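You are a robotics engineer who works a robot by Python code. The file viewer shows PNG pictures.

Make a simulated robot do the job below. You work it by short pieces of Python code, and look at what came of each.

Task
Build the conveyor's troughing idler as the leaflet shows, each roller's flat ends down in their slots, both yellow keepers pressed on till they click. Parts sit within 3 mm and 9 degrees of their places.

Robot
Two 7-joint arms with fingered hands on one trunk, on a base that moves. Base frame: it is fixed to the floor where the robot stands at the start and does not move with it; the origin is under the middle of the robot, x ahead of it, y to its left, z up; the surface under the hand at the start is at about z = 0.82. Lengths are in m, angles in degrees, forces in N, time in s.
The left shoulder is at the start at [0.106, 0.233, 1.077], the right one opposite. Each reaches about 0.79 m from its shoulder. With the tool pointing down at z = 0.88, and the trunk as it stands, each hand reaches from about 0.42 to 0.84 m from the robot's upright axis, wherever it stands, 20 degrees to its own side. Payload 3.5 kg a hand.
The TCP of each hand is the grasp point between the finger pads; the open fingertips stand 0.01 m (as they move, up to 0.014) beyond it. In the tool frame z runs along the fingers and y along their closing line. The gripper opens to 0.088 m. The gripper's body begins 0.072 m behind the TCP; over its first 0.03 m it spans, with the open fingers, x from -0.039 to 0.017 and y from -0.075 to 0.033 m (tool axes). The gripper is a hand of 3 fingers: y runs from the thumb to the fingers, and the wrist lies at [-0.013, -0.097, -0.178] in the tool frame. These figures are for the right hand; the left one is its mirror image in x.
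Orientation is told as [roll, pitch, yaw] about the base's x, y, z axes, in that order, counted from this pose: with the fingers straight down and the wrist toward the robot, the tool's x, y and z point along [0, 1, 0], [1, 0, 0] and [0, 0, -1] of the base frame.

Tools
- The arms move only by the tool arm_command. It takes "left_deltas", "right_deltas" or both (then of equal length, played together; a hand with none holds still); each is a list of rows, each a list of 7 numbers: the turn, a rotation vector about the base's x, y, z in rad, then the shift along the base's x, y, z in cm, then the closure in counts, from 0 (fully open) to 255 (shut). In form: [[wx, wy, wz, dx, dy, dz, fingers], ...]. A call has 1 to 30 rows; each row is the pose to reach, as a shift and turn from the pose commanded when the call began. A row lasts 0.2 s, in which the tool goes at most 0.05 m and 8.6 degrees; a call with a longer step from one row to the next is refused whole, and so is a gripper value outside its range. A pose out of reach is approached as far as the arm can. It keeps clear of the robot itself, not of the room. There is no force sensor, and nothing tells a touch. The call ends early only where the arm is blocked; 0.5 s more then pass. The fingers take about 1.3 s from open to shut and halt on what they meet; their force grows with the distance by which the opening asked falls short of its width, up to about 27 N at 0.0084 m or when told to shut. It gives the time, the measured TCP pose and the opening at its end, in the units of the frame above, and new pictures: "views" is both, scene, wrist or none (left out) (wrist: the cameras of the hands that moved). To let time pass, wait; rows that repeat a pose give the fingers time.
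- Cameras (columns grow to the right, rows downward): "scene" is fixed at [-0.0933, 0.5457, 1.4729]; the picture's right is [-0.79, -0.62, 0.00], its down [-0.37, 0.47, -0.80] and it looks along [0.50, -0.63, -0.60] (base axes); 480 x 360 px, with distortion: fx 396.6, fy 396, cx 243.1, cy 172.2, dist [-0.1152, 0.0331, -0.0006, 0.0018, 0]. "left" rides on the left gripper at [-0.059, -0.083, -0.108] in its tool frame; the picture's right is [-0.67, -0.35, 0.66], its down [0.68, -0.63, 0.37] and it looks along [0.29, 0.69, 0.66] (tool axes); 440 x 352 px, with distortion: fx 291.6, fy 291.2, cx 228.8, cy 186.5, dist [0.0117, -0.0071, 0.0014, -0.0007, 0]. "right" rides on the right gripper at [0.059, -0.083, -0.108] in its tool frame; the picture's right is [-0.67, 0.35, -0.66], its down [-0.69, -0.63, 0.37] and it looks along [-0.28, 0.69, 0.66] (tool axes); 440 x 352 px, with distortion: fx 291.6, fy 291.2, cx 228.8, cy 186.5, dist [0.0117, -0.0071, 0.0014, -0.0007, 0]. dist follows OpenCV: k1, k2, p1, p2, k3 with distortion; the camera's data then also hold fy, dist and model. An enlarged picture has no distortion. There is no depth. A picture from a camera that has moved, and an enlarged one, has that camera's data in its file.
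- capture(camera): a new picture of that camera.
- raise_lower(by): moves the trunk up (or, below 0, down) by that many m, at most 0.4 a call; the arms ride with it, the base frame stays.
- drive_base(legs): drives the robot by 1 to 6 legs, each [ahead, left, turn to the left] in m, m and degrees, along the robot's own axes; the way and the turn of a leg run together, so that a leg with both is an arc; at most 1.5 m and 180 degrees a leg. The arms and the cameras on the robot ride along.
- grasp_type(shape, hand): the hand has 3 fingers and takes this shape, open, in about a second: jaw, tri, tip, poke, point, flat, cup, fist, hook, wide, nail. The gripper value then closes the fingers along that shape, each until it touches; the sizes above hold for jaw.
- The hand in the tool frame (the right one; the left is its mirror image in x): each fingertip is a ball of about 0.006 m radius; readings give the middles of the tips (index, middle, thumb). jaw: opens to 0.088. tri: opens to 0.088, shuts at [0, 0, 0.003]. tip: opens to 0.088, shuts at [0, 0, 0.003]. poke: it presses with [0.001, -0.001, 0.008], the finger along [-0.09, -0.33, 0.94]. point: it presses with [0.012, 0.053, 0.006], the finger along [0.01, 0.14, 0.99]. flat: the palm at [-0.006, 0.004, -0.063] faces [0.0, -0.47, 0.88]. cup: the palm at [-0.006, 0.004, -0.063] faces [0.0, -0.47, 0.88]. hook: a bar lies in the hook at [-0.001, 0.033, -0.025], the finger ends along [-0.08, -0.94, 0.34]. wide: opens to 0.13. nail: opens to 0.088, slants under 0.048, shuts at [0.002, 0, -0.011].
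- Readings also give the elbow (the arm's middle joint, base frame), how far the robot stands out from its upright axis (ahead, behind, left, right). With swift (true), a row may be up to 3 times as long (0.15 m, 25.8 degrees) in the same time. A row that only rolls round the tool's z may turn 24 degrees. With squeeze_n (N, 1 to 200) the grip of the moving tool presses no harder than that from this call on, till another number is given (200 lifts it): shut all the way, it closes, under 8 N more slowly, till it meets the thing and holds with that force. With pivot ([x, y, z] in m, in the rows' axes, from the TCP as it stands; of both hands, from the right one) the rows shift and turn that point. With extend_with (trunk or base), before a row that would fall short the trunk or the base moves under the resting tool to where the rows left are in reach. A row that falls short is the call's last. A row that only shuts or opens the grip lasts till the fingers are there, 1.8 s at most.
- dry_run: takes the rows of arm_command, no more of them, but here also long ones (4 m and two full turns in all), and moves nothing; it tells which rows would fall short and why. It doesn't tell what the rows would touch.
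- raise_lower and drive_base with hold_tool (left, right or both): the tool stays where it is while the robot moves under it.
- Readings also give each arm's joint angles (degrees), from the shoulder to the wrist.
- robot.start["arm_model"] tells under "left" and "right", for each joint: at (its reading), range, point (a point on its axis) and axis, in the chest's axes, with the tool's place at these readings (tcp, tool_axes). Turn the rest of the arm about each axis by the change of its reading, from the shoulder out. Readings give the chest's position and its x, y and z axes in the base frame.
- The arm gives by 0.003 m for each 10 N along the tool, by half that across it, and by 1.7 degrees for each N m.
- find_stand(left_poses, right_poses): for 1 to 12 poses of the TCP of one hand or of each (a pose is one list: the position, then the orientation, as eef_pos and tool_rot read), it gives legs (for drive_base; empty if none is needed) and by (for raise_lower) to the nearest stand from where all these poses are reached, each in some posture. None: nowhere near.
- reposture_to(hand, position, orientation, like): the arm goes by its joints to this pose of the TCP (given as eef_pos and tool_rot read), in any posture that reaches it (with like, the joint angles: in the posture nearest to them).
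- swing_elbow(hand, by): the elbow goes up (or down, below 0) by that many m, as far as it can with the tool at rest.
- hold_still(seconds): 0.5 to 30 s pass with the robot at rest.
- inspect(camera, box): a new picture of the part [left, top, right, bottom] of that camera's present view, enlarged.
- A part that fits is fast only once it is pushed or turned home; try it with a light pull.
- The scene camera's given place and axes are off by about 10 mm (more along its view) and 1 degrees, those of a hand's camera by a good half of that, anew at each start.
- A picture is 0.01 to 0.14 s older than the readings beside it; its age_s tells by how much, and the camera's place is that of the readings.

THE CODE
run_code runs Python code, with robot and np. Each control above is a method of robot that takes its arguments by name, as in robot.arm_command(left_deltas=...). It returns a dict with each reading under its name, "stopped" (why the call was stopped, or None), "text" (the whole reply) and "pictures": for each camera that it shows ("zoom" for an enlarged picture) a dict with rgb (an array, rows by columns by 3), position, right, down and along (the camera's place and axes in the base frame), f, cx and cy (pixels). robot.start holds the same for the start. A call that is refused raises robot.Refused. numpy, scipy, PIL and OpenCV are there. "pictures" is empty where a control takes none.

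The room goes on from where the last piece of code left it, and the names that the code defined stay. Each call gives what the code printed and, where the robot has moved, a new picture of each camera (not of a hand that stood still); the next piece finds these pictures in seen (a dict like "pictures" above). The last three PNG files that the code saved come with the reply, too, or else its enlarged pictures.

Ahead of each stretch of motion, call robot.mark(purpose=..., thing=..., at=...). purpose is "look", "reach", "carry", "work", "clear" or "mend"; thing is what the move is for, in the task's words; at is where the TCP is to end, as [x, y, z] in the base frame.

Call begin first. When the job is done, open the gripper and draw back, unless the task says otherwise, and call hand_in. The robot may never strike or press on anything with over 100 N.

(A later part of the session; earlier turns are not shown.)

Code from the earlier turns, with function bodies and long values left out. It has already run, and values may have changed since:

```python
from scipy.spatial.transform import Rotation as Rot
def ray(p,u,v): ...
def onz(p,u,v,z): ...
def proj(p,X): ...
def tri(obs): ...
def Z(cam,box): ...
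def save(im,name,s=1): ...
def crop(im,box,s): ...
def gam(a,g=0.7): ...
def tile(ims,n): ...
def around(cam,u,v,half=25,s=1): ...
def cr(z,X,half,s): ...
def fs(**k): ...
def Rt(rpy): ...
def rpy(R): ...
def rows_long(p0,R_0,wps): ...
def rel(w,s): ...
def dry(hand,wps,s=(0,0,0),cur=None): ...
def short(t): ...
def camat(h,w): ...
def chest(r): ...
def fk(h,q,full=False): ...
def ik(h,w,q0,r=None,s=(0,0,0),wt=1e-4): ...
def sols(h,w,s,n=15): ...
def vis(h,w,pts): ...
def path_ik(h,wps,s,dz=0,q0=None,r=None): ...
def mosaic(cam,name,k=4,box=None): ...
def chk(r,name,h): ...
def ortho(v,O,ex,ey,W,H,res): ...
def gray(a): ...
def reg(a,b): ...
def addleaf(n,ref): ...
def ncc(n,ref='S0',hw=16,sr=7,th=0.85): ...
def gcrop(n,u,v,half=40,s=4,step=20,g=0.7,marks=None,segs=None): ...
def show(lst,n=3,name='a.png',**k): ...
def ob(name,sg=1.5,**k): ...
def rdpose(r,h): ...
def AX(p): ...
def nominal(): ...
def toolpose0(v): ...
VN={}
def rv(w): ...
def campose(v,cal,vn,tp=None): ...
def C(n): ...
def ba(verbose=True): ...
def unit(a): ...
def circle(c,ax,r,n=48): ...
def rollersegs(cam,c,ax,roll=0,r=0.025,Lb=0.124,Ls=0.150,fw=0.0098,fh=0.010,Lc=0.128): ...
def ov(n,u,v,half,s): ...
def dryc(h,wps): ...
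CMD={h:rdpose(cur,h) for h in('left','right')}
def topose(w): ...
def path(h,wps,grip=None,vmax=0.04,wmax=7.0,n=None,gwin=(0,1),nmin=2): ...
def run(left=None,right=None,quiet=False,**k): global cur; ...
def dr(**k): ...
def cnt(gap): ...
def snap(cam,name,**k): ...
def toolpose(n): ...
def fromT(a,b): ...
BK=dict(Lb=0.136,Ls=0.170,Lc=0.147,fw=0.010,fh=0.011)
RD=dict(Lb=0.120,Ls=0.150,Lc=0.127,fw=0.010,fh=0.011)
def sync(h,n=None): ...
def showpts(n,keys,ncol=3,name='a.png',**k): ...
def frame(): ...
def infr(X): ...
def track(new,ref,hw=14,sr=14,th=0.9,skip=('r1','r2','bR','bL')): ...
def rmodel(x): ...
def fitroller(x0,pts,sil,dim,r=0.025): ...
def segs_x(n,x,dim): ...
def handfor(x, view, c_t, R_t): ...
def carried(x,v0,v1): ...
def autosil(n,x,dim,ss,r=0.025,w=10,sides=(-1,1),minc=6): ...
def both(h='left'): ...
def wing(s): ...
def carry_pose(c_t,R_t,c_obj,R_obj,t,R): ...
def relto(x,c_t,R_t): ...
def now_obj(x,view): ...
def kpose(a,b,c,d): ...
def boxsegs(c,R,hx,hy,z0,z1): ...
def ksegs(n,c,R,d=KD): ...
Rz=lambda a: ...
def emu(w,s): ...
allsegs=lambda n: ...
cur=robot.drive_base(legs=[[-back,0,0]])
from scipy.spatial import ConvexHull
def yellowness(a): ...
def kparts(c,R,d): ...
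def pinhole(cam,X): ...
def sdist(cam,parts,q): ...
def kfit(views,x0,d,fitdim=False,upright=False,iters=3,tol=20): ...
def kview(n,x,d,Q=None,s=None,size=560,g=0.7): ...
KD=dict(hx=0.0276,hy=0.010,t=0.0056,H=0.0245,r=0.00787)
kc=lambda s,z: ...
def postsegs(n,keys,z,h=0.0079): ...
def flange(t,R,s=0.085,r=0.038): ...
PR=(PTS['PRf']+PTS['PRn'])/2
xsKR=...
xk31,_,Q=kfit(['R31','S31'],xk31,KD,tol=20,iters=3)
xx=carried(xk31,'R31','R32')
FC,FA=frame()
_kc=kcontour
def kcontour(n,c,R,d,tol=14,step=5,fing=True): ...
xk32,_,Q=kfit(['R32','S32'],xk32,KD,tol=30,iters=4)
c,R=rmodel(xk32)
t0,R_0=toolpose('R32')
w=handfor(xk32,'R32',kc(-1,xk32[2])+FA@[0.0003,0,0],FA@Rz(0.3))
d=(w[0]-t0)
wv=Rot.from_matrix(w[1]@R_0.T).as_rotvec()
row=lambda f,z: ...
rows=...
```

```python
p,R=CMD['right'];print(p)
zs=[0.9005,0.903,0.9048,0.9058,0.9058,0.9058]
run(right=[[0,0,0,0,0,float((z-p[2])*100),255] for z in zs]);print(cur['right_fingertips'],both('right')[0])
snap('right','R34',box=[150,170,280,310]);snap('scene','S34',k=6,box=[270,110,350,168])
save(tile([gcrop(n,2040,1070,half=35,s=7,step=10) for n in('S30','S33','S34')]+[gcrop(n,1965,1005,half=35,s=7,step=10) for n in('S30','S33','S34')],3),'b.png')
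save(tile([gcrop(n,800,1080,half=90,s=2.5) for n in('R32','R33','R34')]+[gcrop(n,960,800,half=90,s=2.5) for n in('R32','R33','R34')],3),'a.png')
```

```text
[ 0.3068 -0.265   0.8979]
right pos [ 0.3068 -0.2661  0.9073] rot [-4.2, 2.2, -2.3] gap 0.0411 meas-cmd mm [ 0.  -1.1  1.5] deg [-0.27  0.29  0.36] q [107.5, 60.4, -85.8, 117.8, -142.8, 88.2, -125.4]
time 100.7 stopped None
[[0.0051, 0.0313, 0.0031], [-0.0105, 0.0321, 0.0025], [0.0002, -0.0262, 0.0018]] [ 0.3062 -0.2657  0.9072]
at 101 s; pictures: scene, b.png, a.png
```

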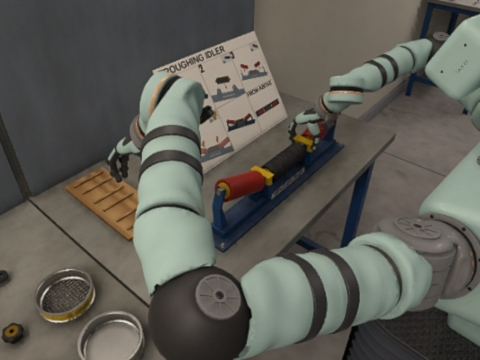

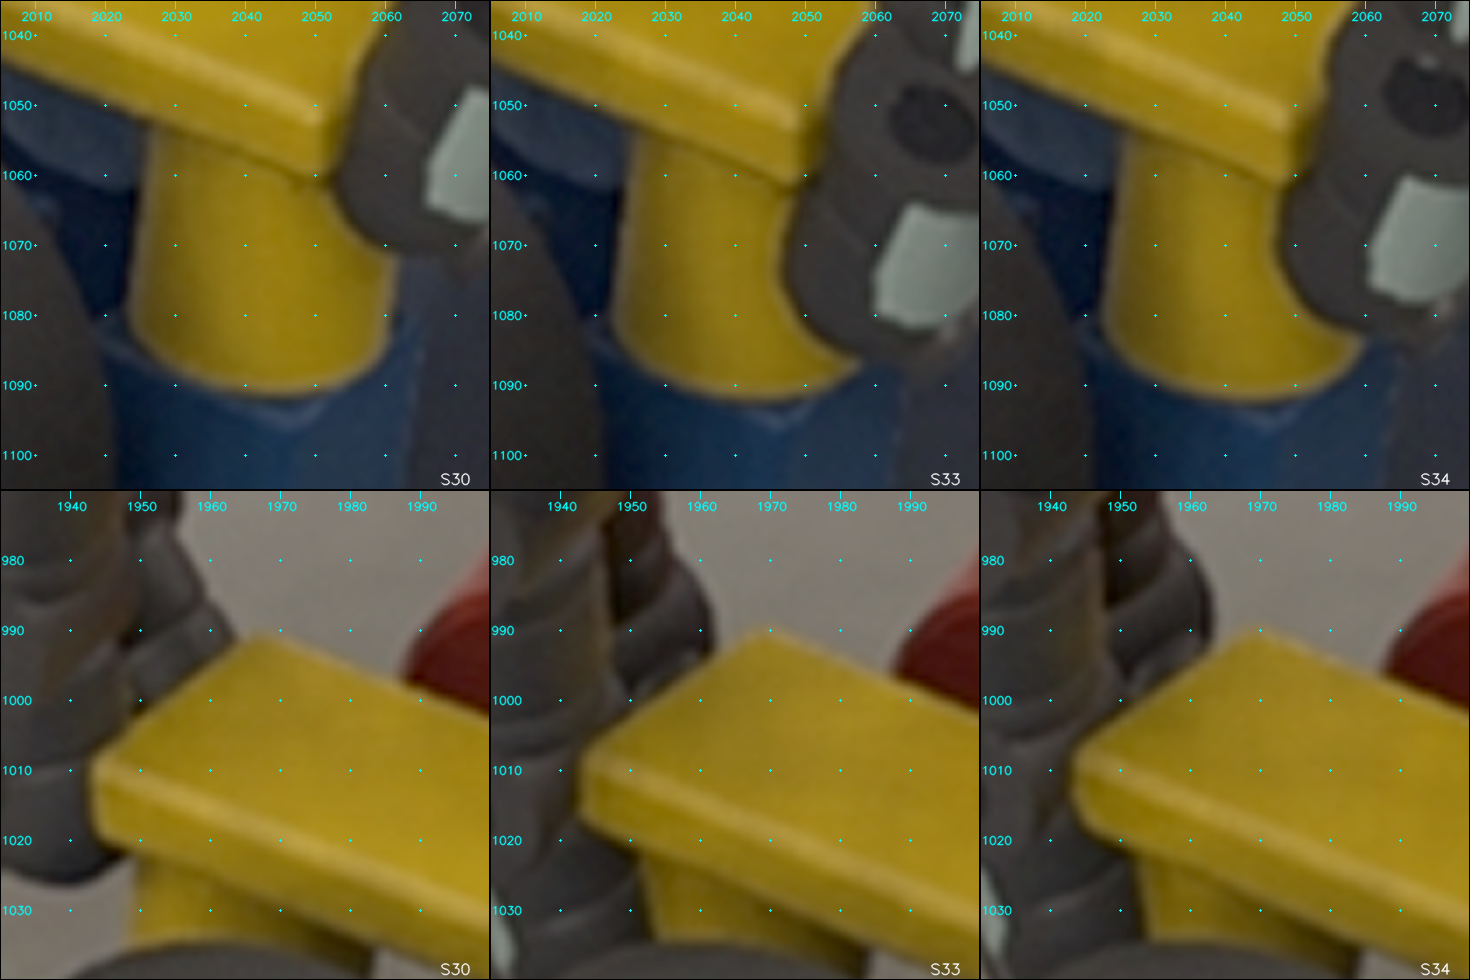

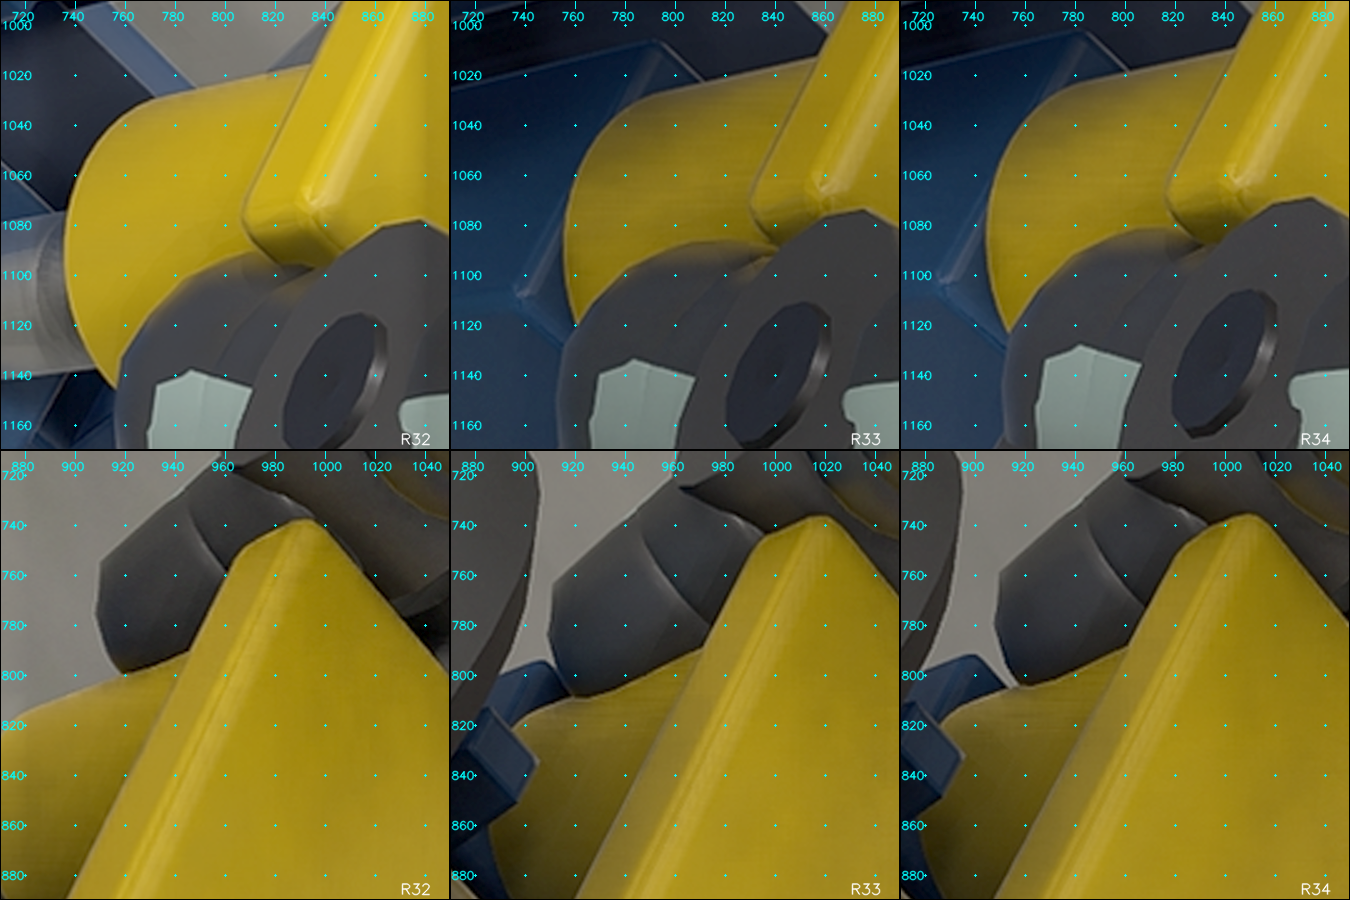

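```python
run(right=[[0,0,0,0,0,z,255] for z in (0.07,0.14,0.21,0.21,0.21,0.21)]);print(cur['right_fingertips'],both('right')[0])
snap('right','R35',box=[150,170,280,310]);snap('scene','S35',k=6,box=[270,110,350,168])
save(tile([gcrop(n,2040,1070,half=35,s=7,step=10) for n in('S33','S34','S35')]+[gcrop(n,1965,1005,half=35,s=7,step=10) for n in('S33','S34','S35')],3),'b.png')
save(tile([gcrop(n,800,1080,half=90,s=2.5) for n in('R33','R34','R35')]+[gcrop(n,960,800,half=90,s=2.5) for n in('R33','R34','R35')],3),'a.png')
```

```text
right pos [ 0.307  -0.2662  0.9077] rot [-4.2, 2.3, -2.4] gap 0.0411 meas-cmd mm [ 0.2 -1.2 -0.2] deg [-0.27  0.39  0.26] q [107.5, 60.3, -85.8, 117.6, -142.7, 88.3, -125.4]
time 102.0 stopped None
[[0.0055, 0.0318, 0.0032], [-0.0105, 0.0321, 0.0025], [0.0002, -0.0262, 0.0018]] [ 0.3071 -0.2656  0.9077]
at 102 s; pictures: scene, b.png, a.png
```

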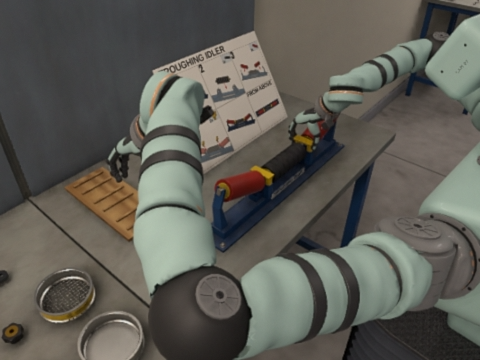

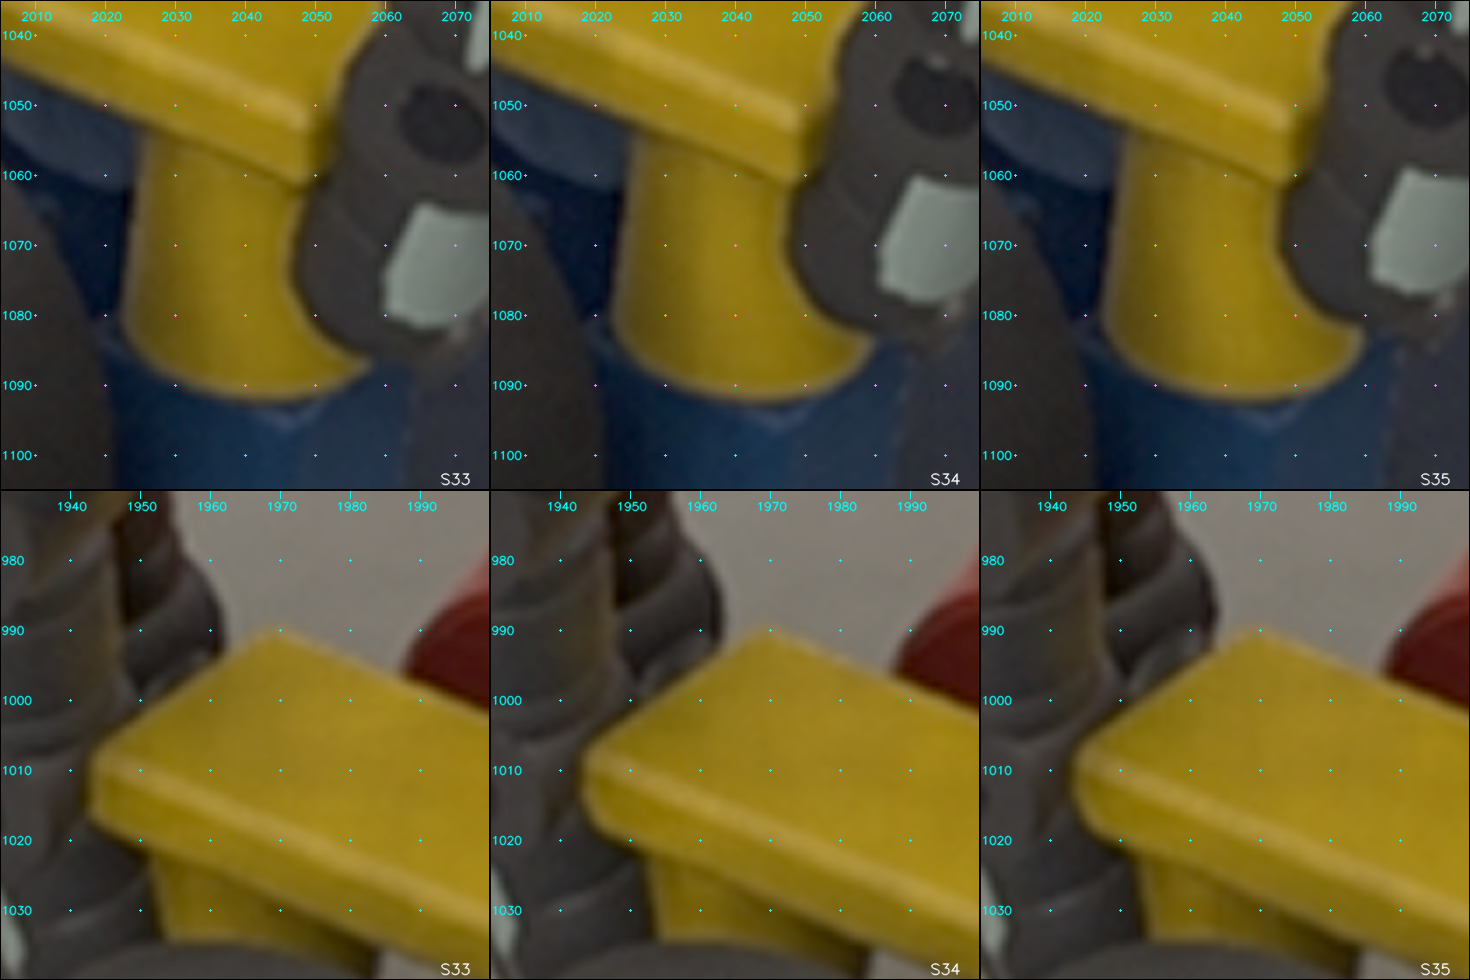

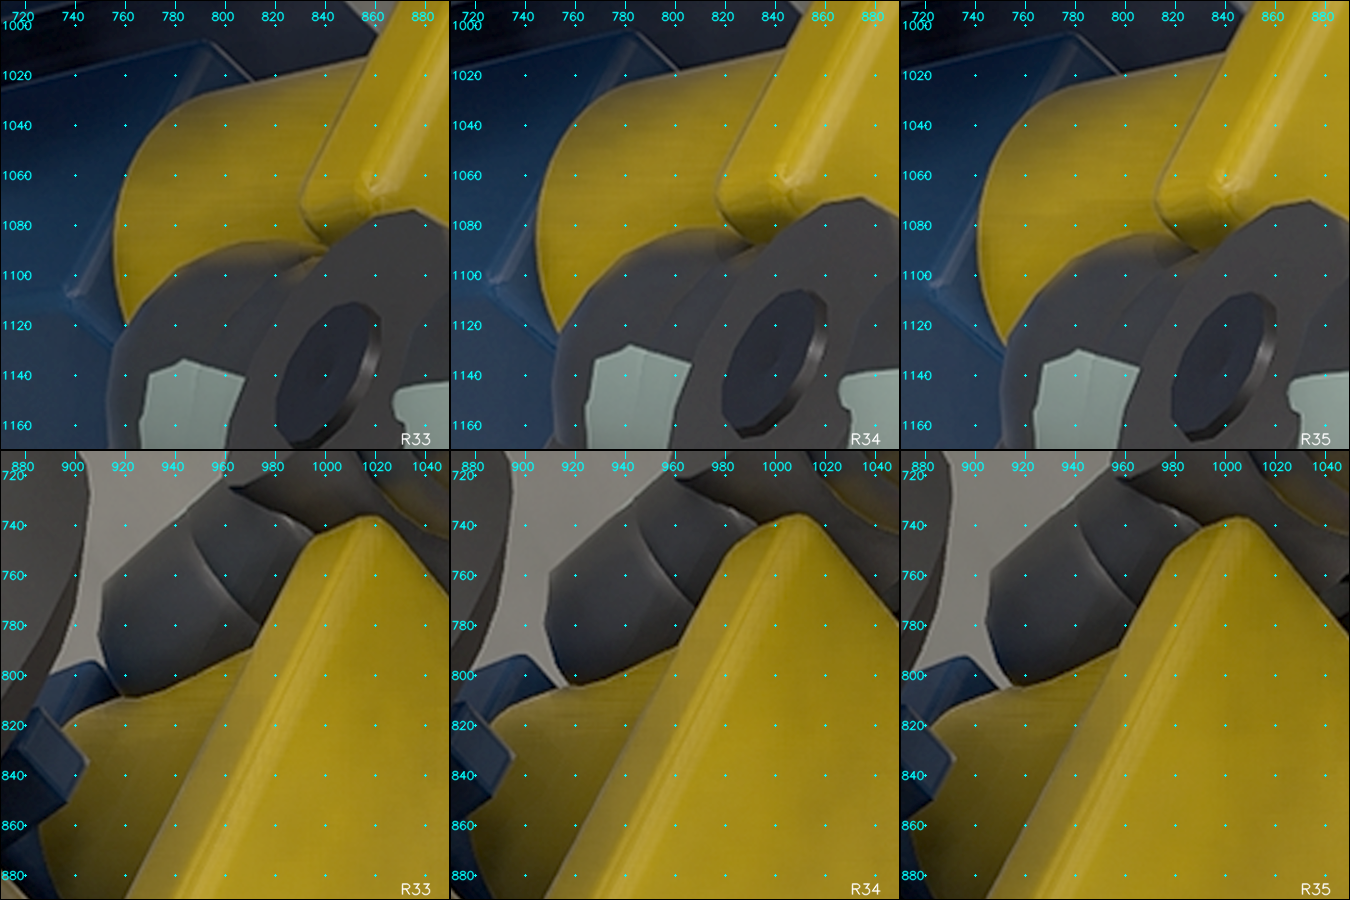

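```python
run(right=[[0,0,0,0,0,z,255] for z in (0.04,0.08,0.12,0.12,0.12,0.12)]);print(cur['right_fingertips'],both('right')[0])
snap('right','R36',box=[150,170,280,310]);snap('scene','S36',k=6,box=[270,110,350,168])
save(tile([gcrop(n,2040,1070,half=35,s=7,step=10) for n in('S34','S35','S36')]+[gcrop(n,1965,1005,half=35,s=7,step=10) for n in('S34','S35','S36')],3),'b.png')
save(tile([gcrop(n,800,1080,half=90,s=2.5) for n in('R34','R35','R36')]+[gcrop(n,960,800,half=90,s=2.5) for n in('R34','R35','R36')],3),'a.png')
```

```text
right pos [ 0.3064 -0.266   0.9066] rot [-4.2, 2.3, -2.4] gap 0.0411 meas-cmd mm [-0.4 -1.  -2.5] deg [-0.27  0.39  0.26] q [107.6, 60.5, -85.7, 117.7, -142.6, 88.4, -125.5]
time 103.3 stopped None
[[0.0055, 0.0318, 0.0032], [-0.01, 0.0312, 0.0036], [0.0002, -0.0262, 0.0018]] [ 0.3068 -0.2657  0.9073]
at 103 s; pictures: scene, b.png, a.png
```

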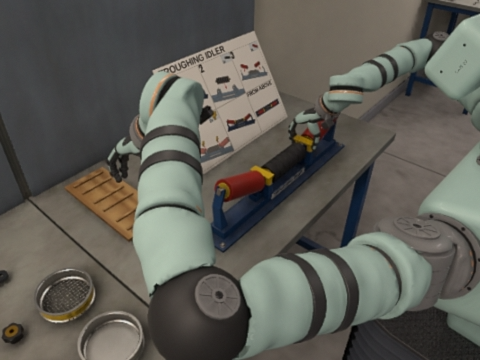

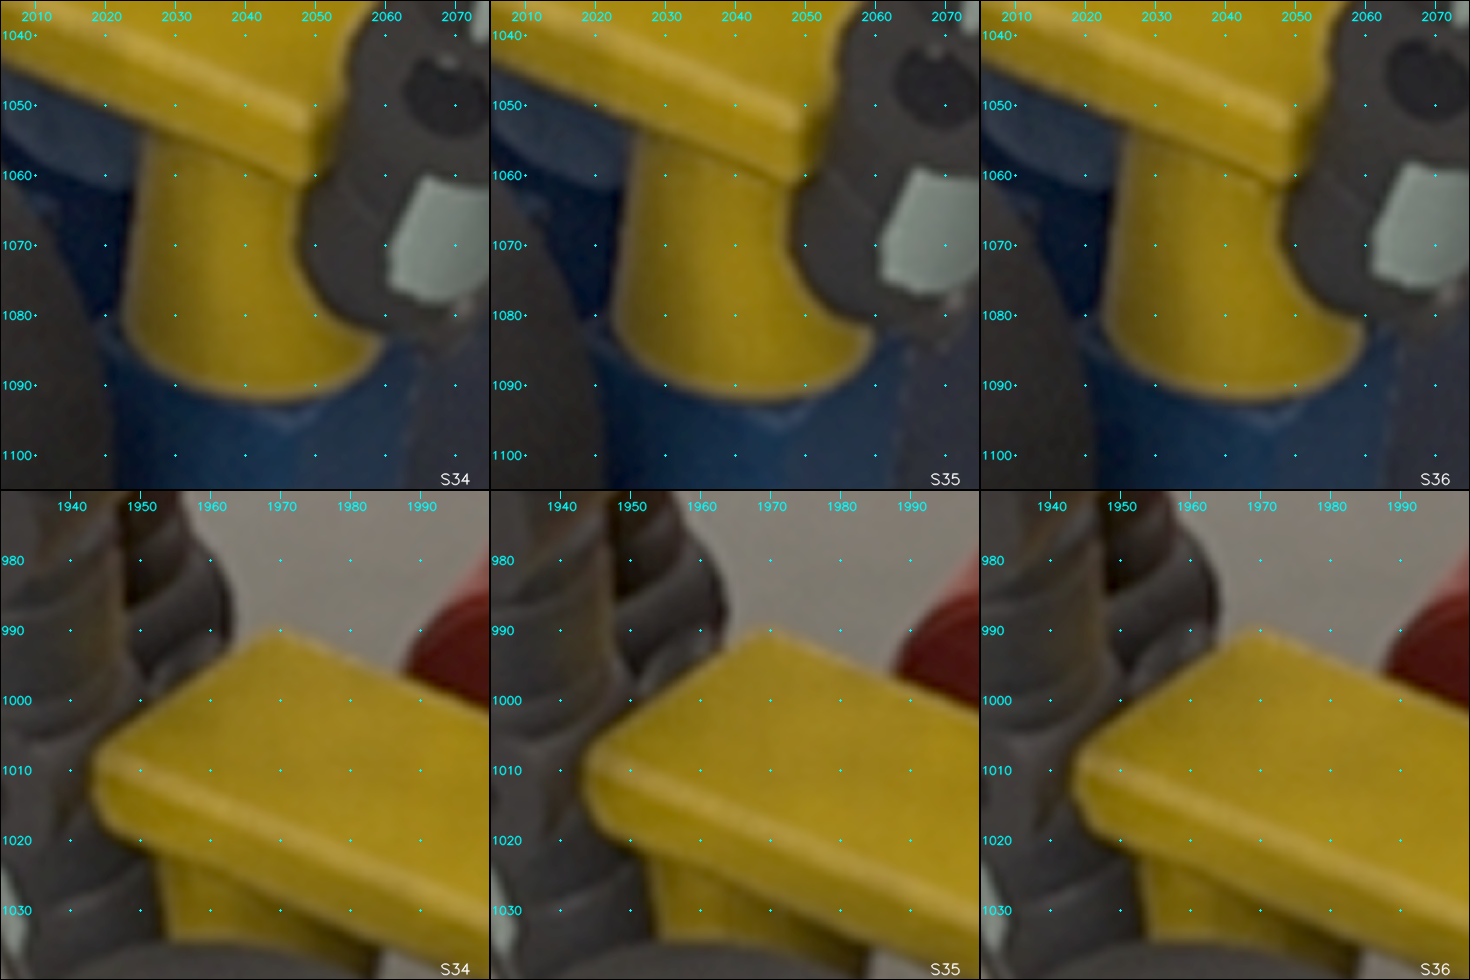

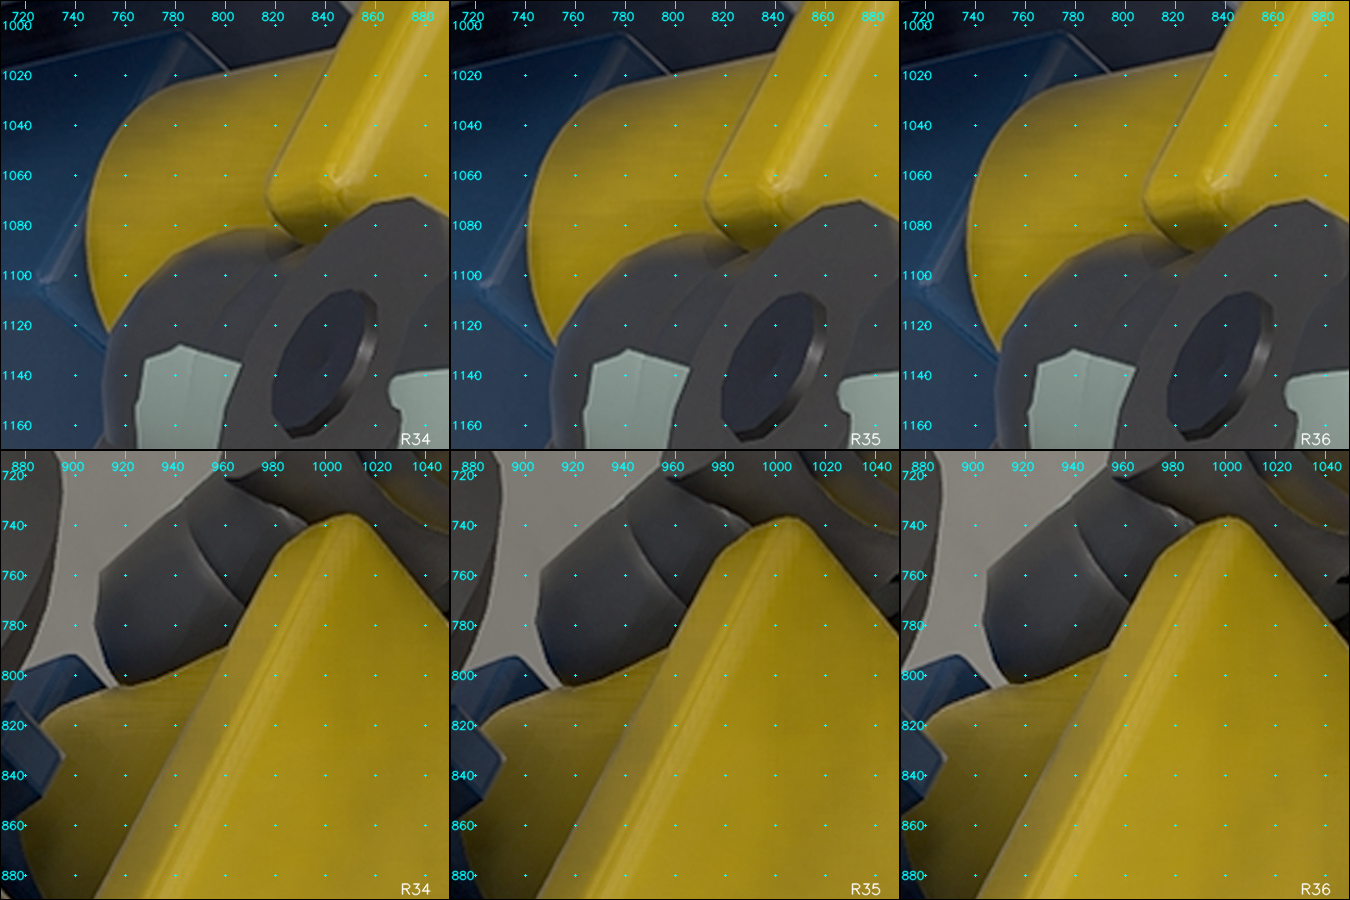

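```python
robot.mark(purpose='clear',thing='right yellow keeper',at=[0.27,-0.30,1.07])
run(right=[[0,0,0,0,0,-0.2,255],[0,0,0,0,0,-0.38,255],[0,0,0,0,0,-0.38,cnt(0.078)]])
print(cur['right_finger_gap'],cur['right_fingertips'])
p,R=CMD['right']
rr=path('right',[(p+[0.002,0.002,0.05],R),[0.30,-0.272,1.02,0,0,-2],[0.27,-0.30,1.07,0,0,-2]],grip=0,gwin=(0,0.5),vmax=0.035)
ll=[[0,0,0,0,0,0,0.0]]*len(rr)
tx=dr(right=rr);print(tx)
if 'every row' in tx and cur['right_finger_gap']>0.072:
    run(ll,rr)
```

```text
right pos [ 0.3071 -0.2673  0.9061] rot [-4.1, 2.1, -2.4] gap 0.0799 meas-cmd mm [ 0.3 -2.3  0.8] deg [-0.18  0.18  0.26] q [107.3, 60.4, -85.9, 117.8, -143.1, 88.1, -125.2]
time 105.3 stopped None
0.0799 [[0.0051, 0.0442, 0.004], [-0.0091, 0.0457, 0.0025], [-0.0001, -0.0463, 0.0037]]
every row is in reach
right fingertips at the last pose, as now bent (base frame): [[0.315, -0.297, 1.067], [0.316, -0.311, 1.068], [0.224, -0.299, 1.068]]
left pos [0.3591 0.218  1.0518] rot [0.0, 0.0, 10.1] gap 0.0818 meas-cmd mm [-0.9 -2.   1.8] deg [-0.  -0.   0.1] q [95.9, 101.5, -59.8, 113.0, 110.9, -95.6, 84.7]
right pos [ 0.271  -0.3003  1.0697] rot [-0.2, 0.1, -1.8] gap 0.0823 meas-cmd mm [ 1.  -0.3 -0.3] deg [-0.2   0.11  0.2 ] q [122.2, 75.8, -75.6, 119.1, -122.6, 95.7, -141.9]
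time 107.3 stopped None
at 107 s; pictures: scene, right, left
```

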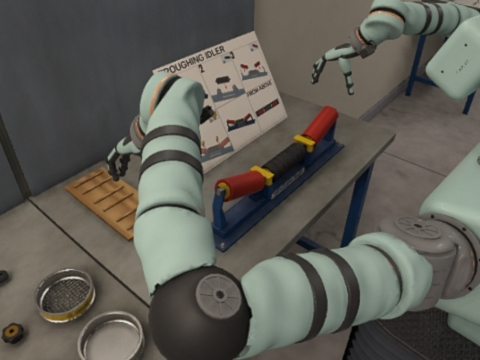

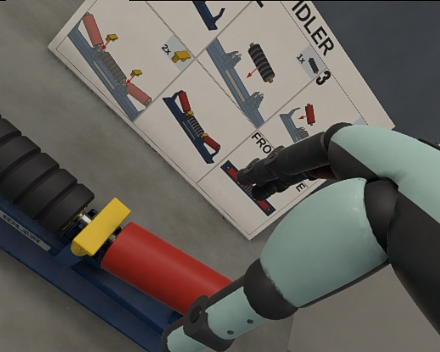

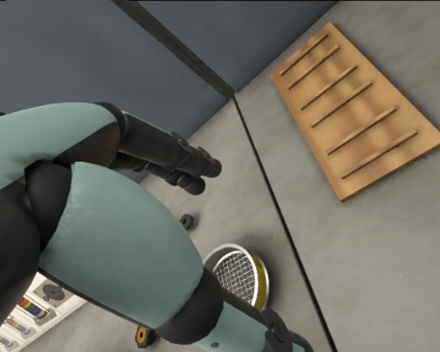

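```python
snap('scene','S37',k=6,box=[205,95,350,230]);snap('right','R37',box=[0,100,250,352])
def hulls(n,x):
    c,R=rmodel(x);S=[]
    for P in kparts(c,R,KD):
        uv=pinhole(C(n),P);h=ConvexHull(uv).vertices;S.append(uv[np.r_[h,h[0]]])
    return S
xs=np.r_[FC+[0,0,0.896],0,0,0];xsL=np.r_[wing(1)[0],np.radians(20),0,0];xsR=np.r_[wing(-1)[0],np.radians(-20),0,0]
xsK=np.r_[kc(1,0.917),0,0,0];xsKR=np.r_[kc(-1,0.917),0,0,0]
save(gcrop('S37',1850,1120,half=400,s=1.6,step=100,segs=allsegs('S37')+hulls('S37',xsK)+hulls('S37',xsKR)),'a.png')
save(gcrop('R37',480,900,half=480,s=1.2,step=100,segs=segs_x('R37',xs,BK)+segs_x('R37',xsR,RD)+hulls('R37',xsKR)),'b.png')
save(tile([gcrop(n,2040,1070,half=35,s=7,step=10) for n in('S36','S37')]+[gcrop(n,1790,1270,half=35,s=7,step=10) for n in('S22','S37')],2),'c.png')
```

```text
at 122 s; pictures: a.png, b.png, c.png
```

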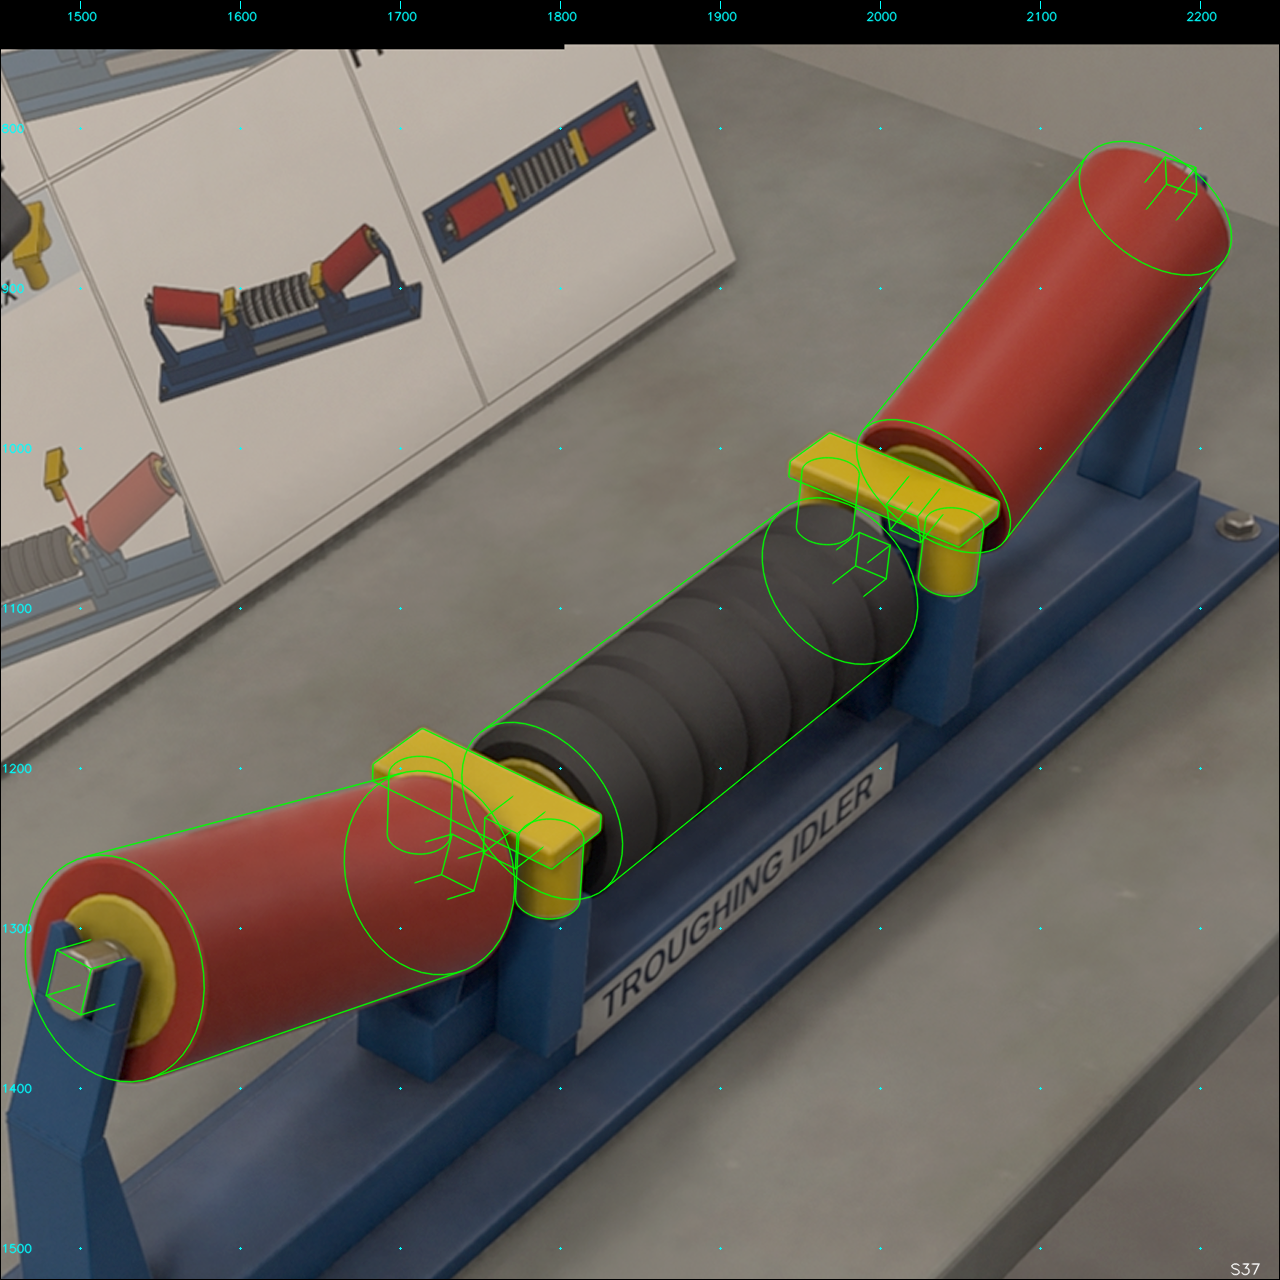

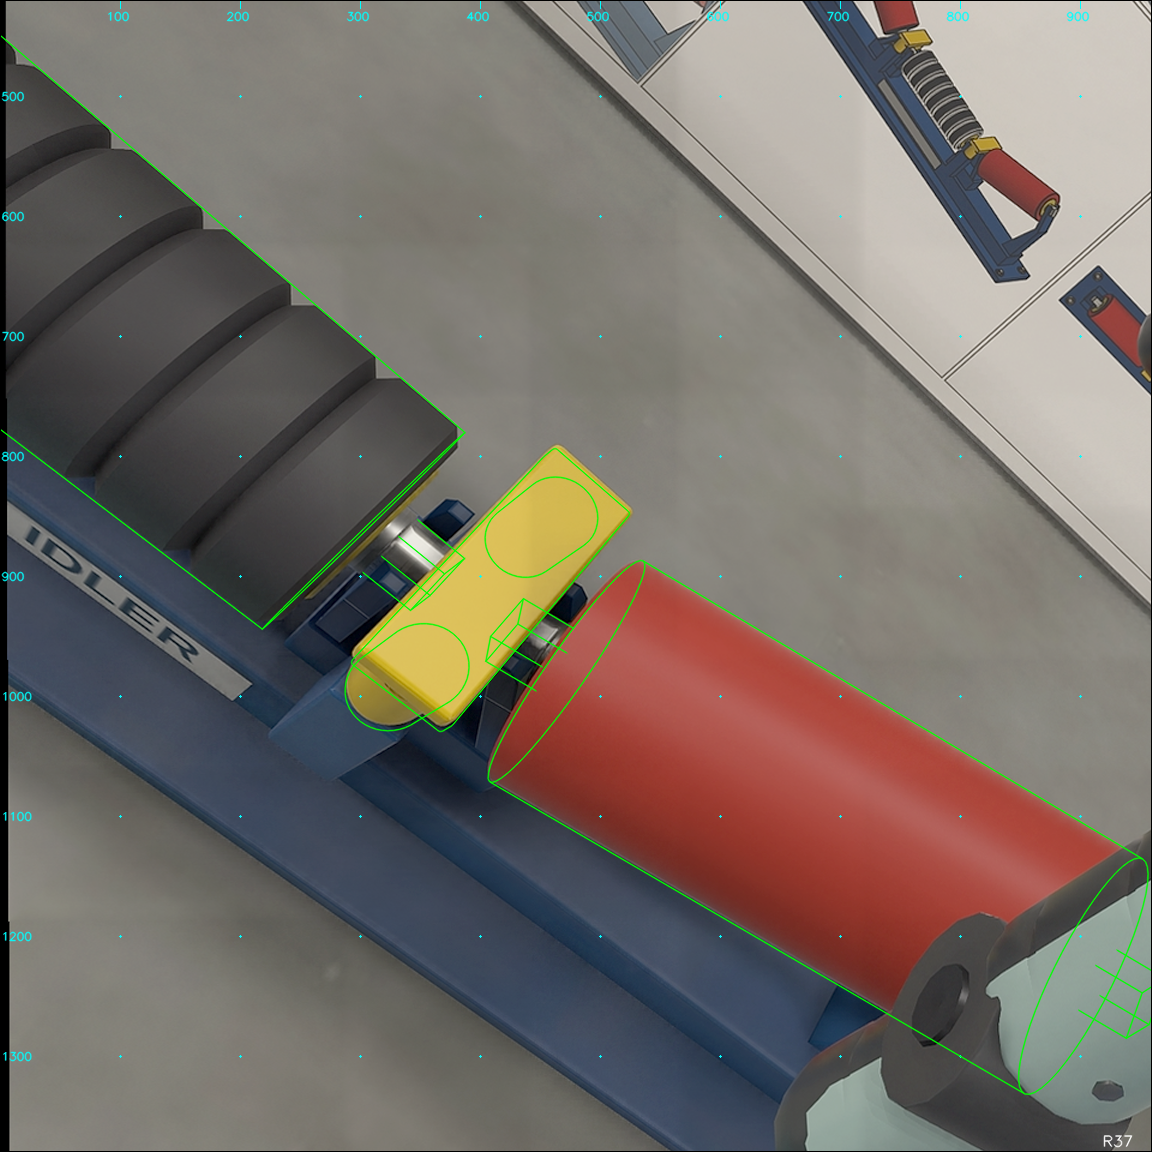

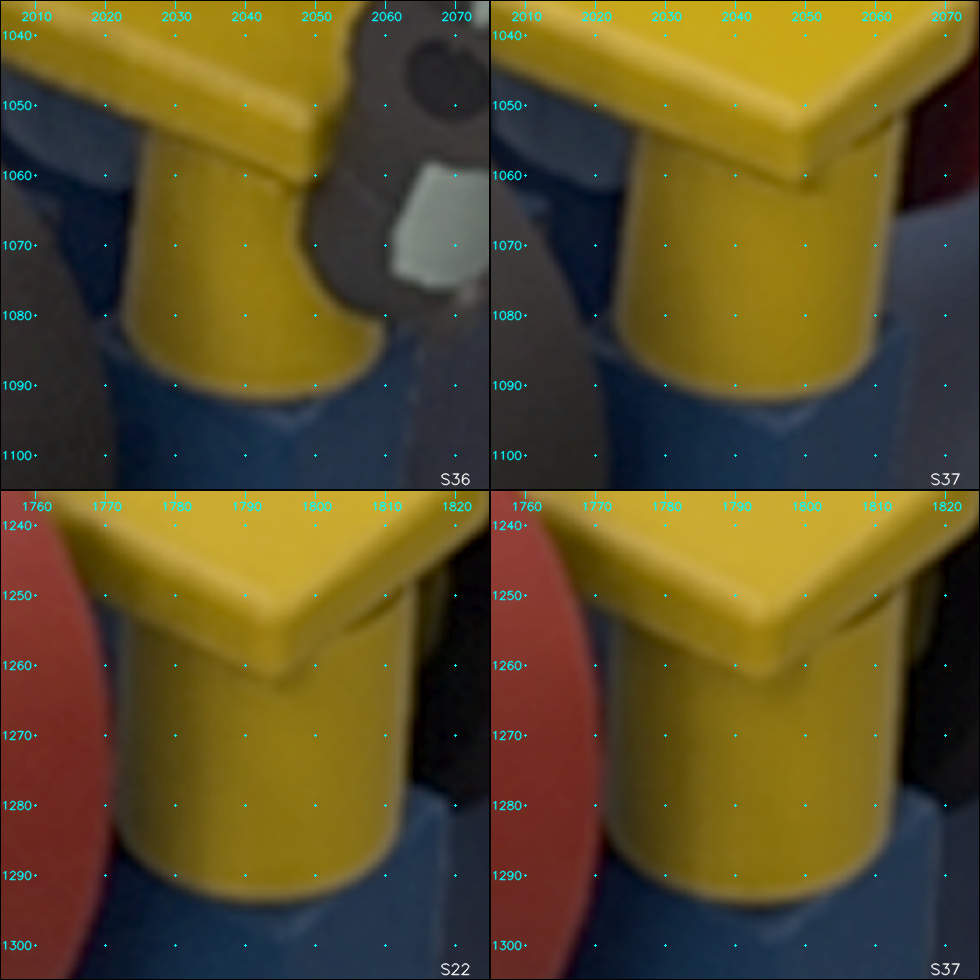

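Request:
hand_in()

```text
Handed in.
```

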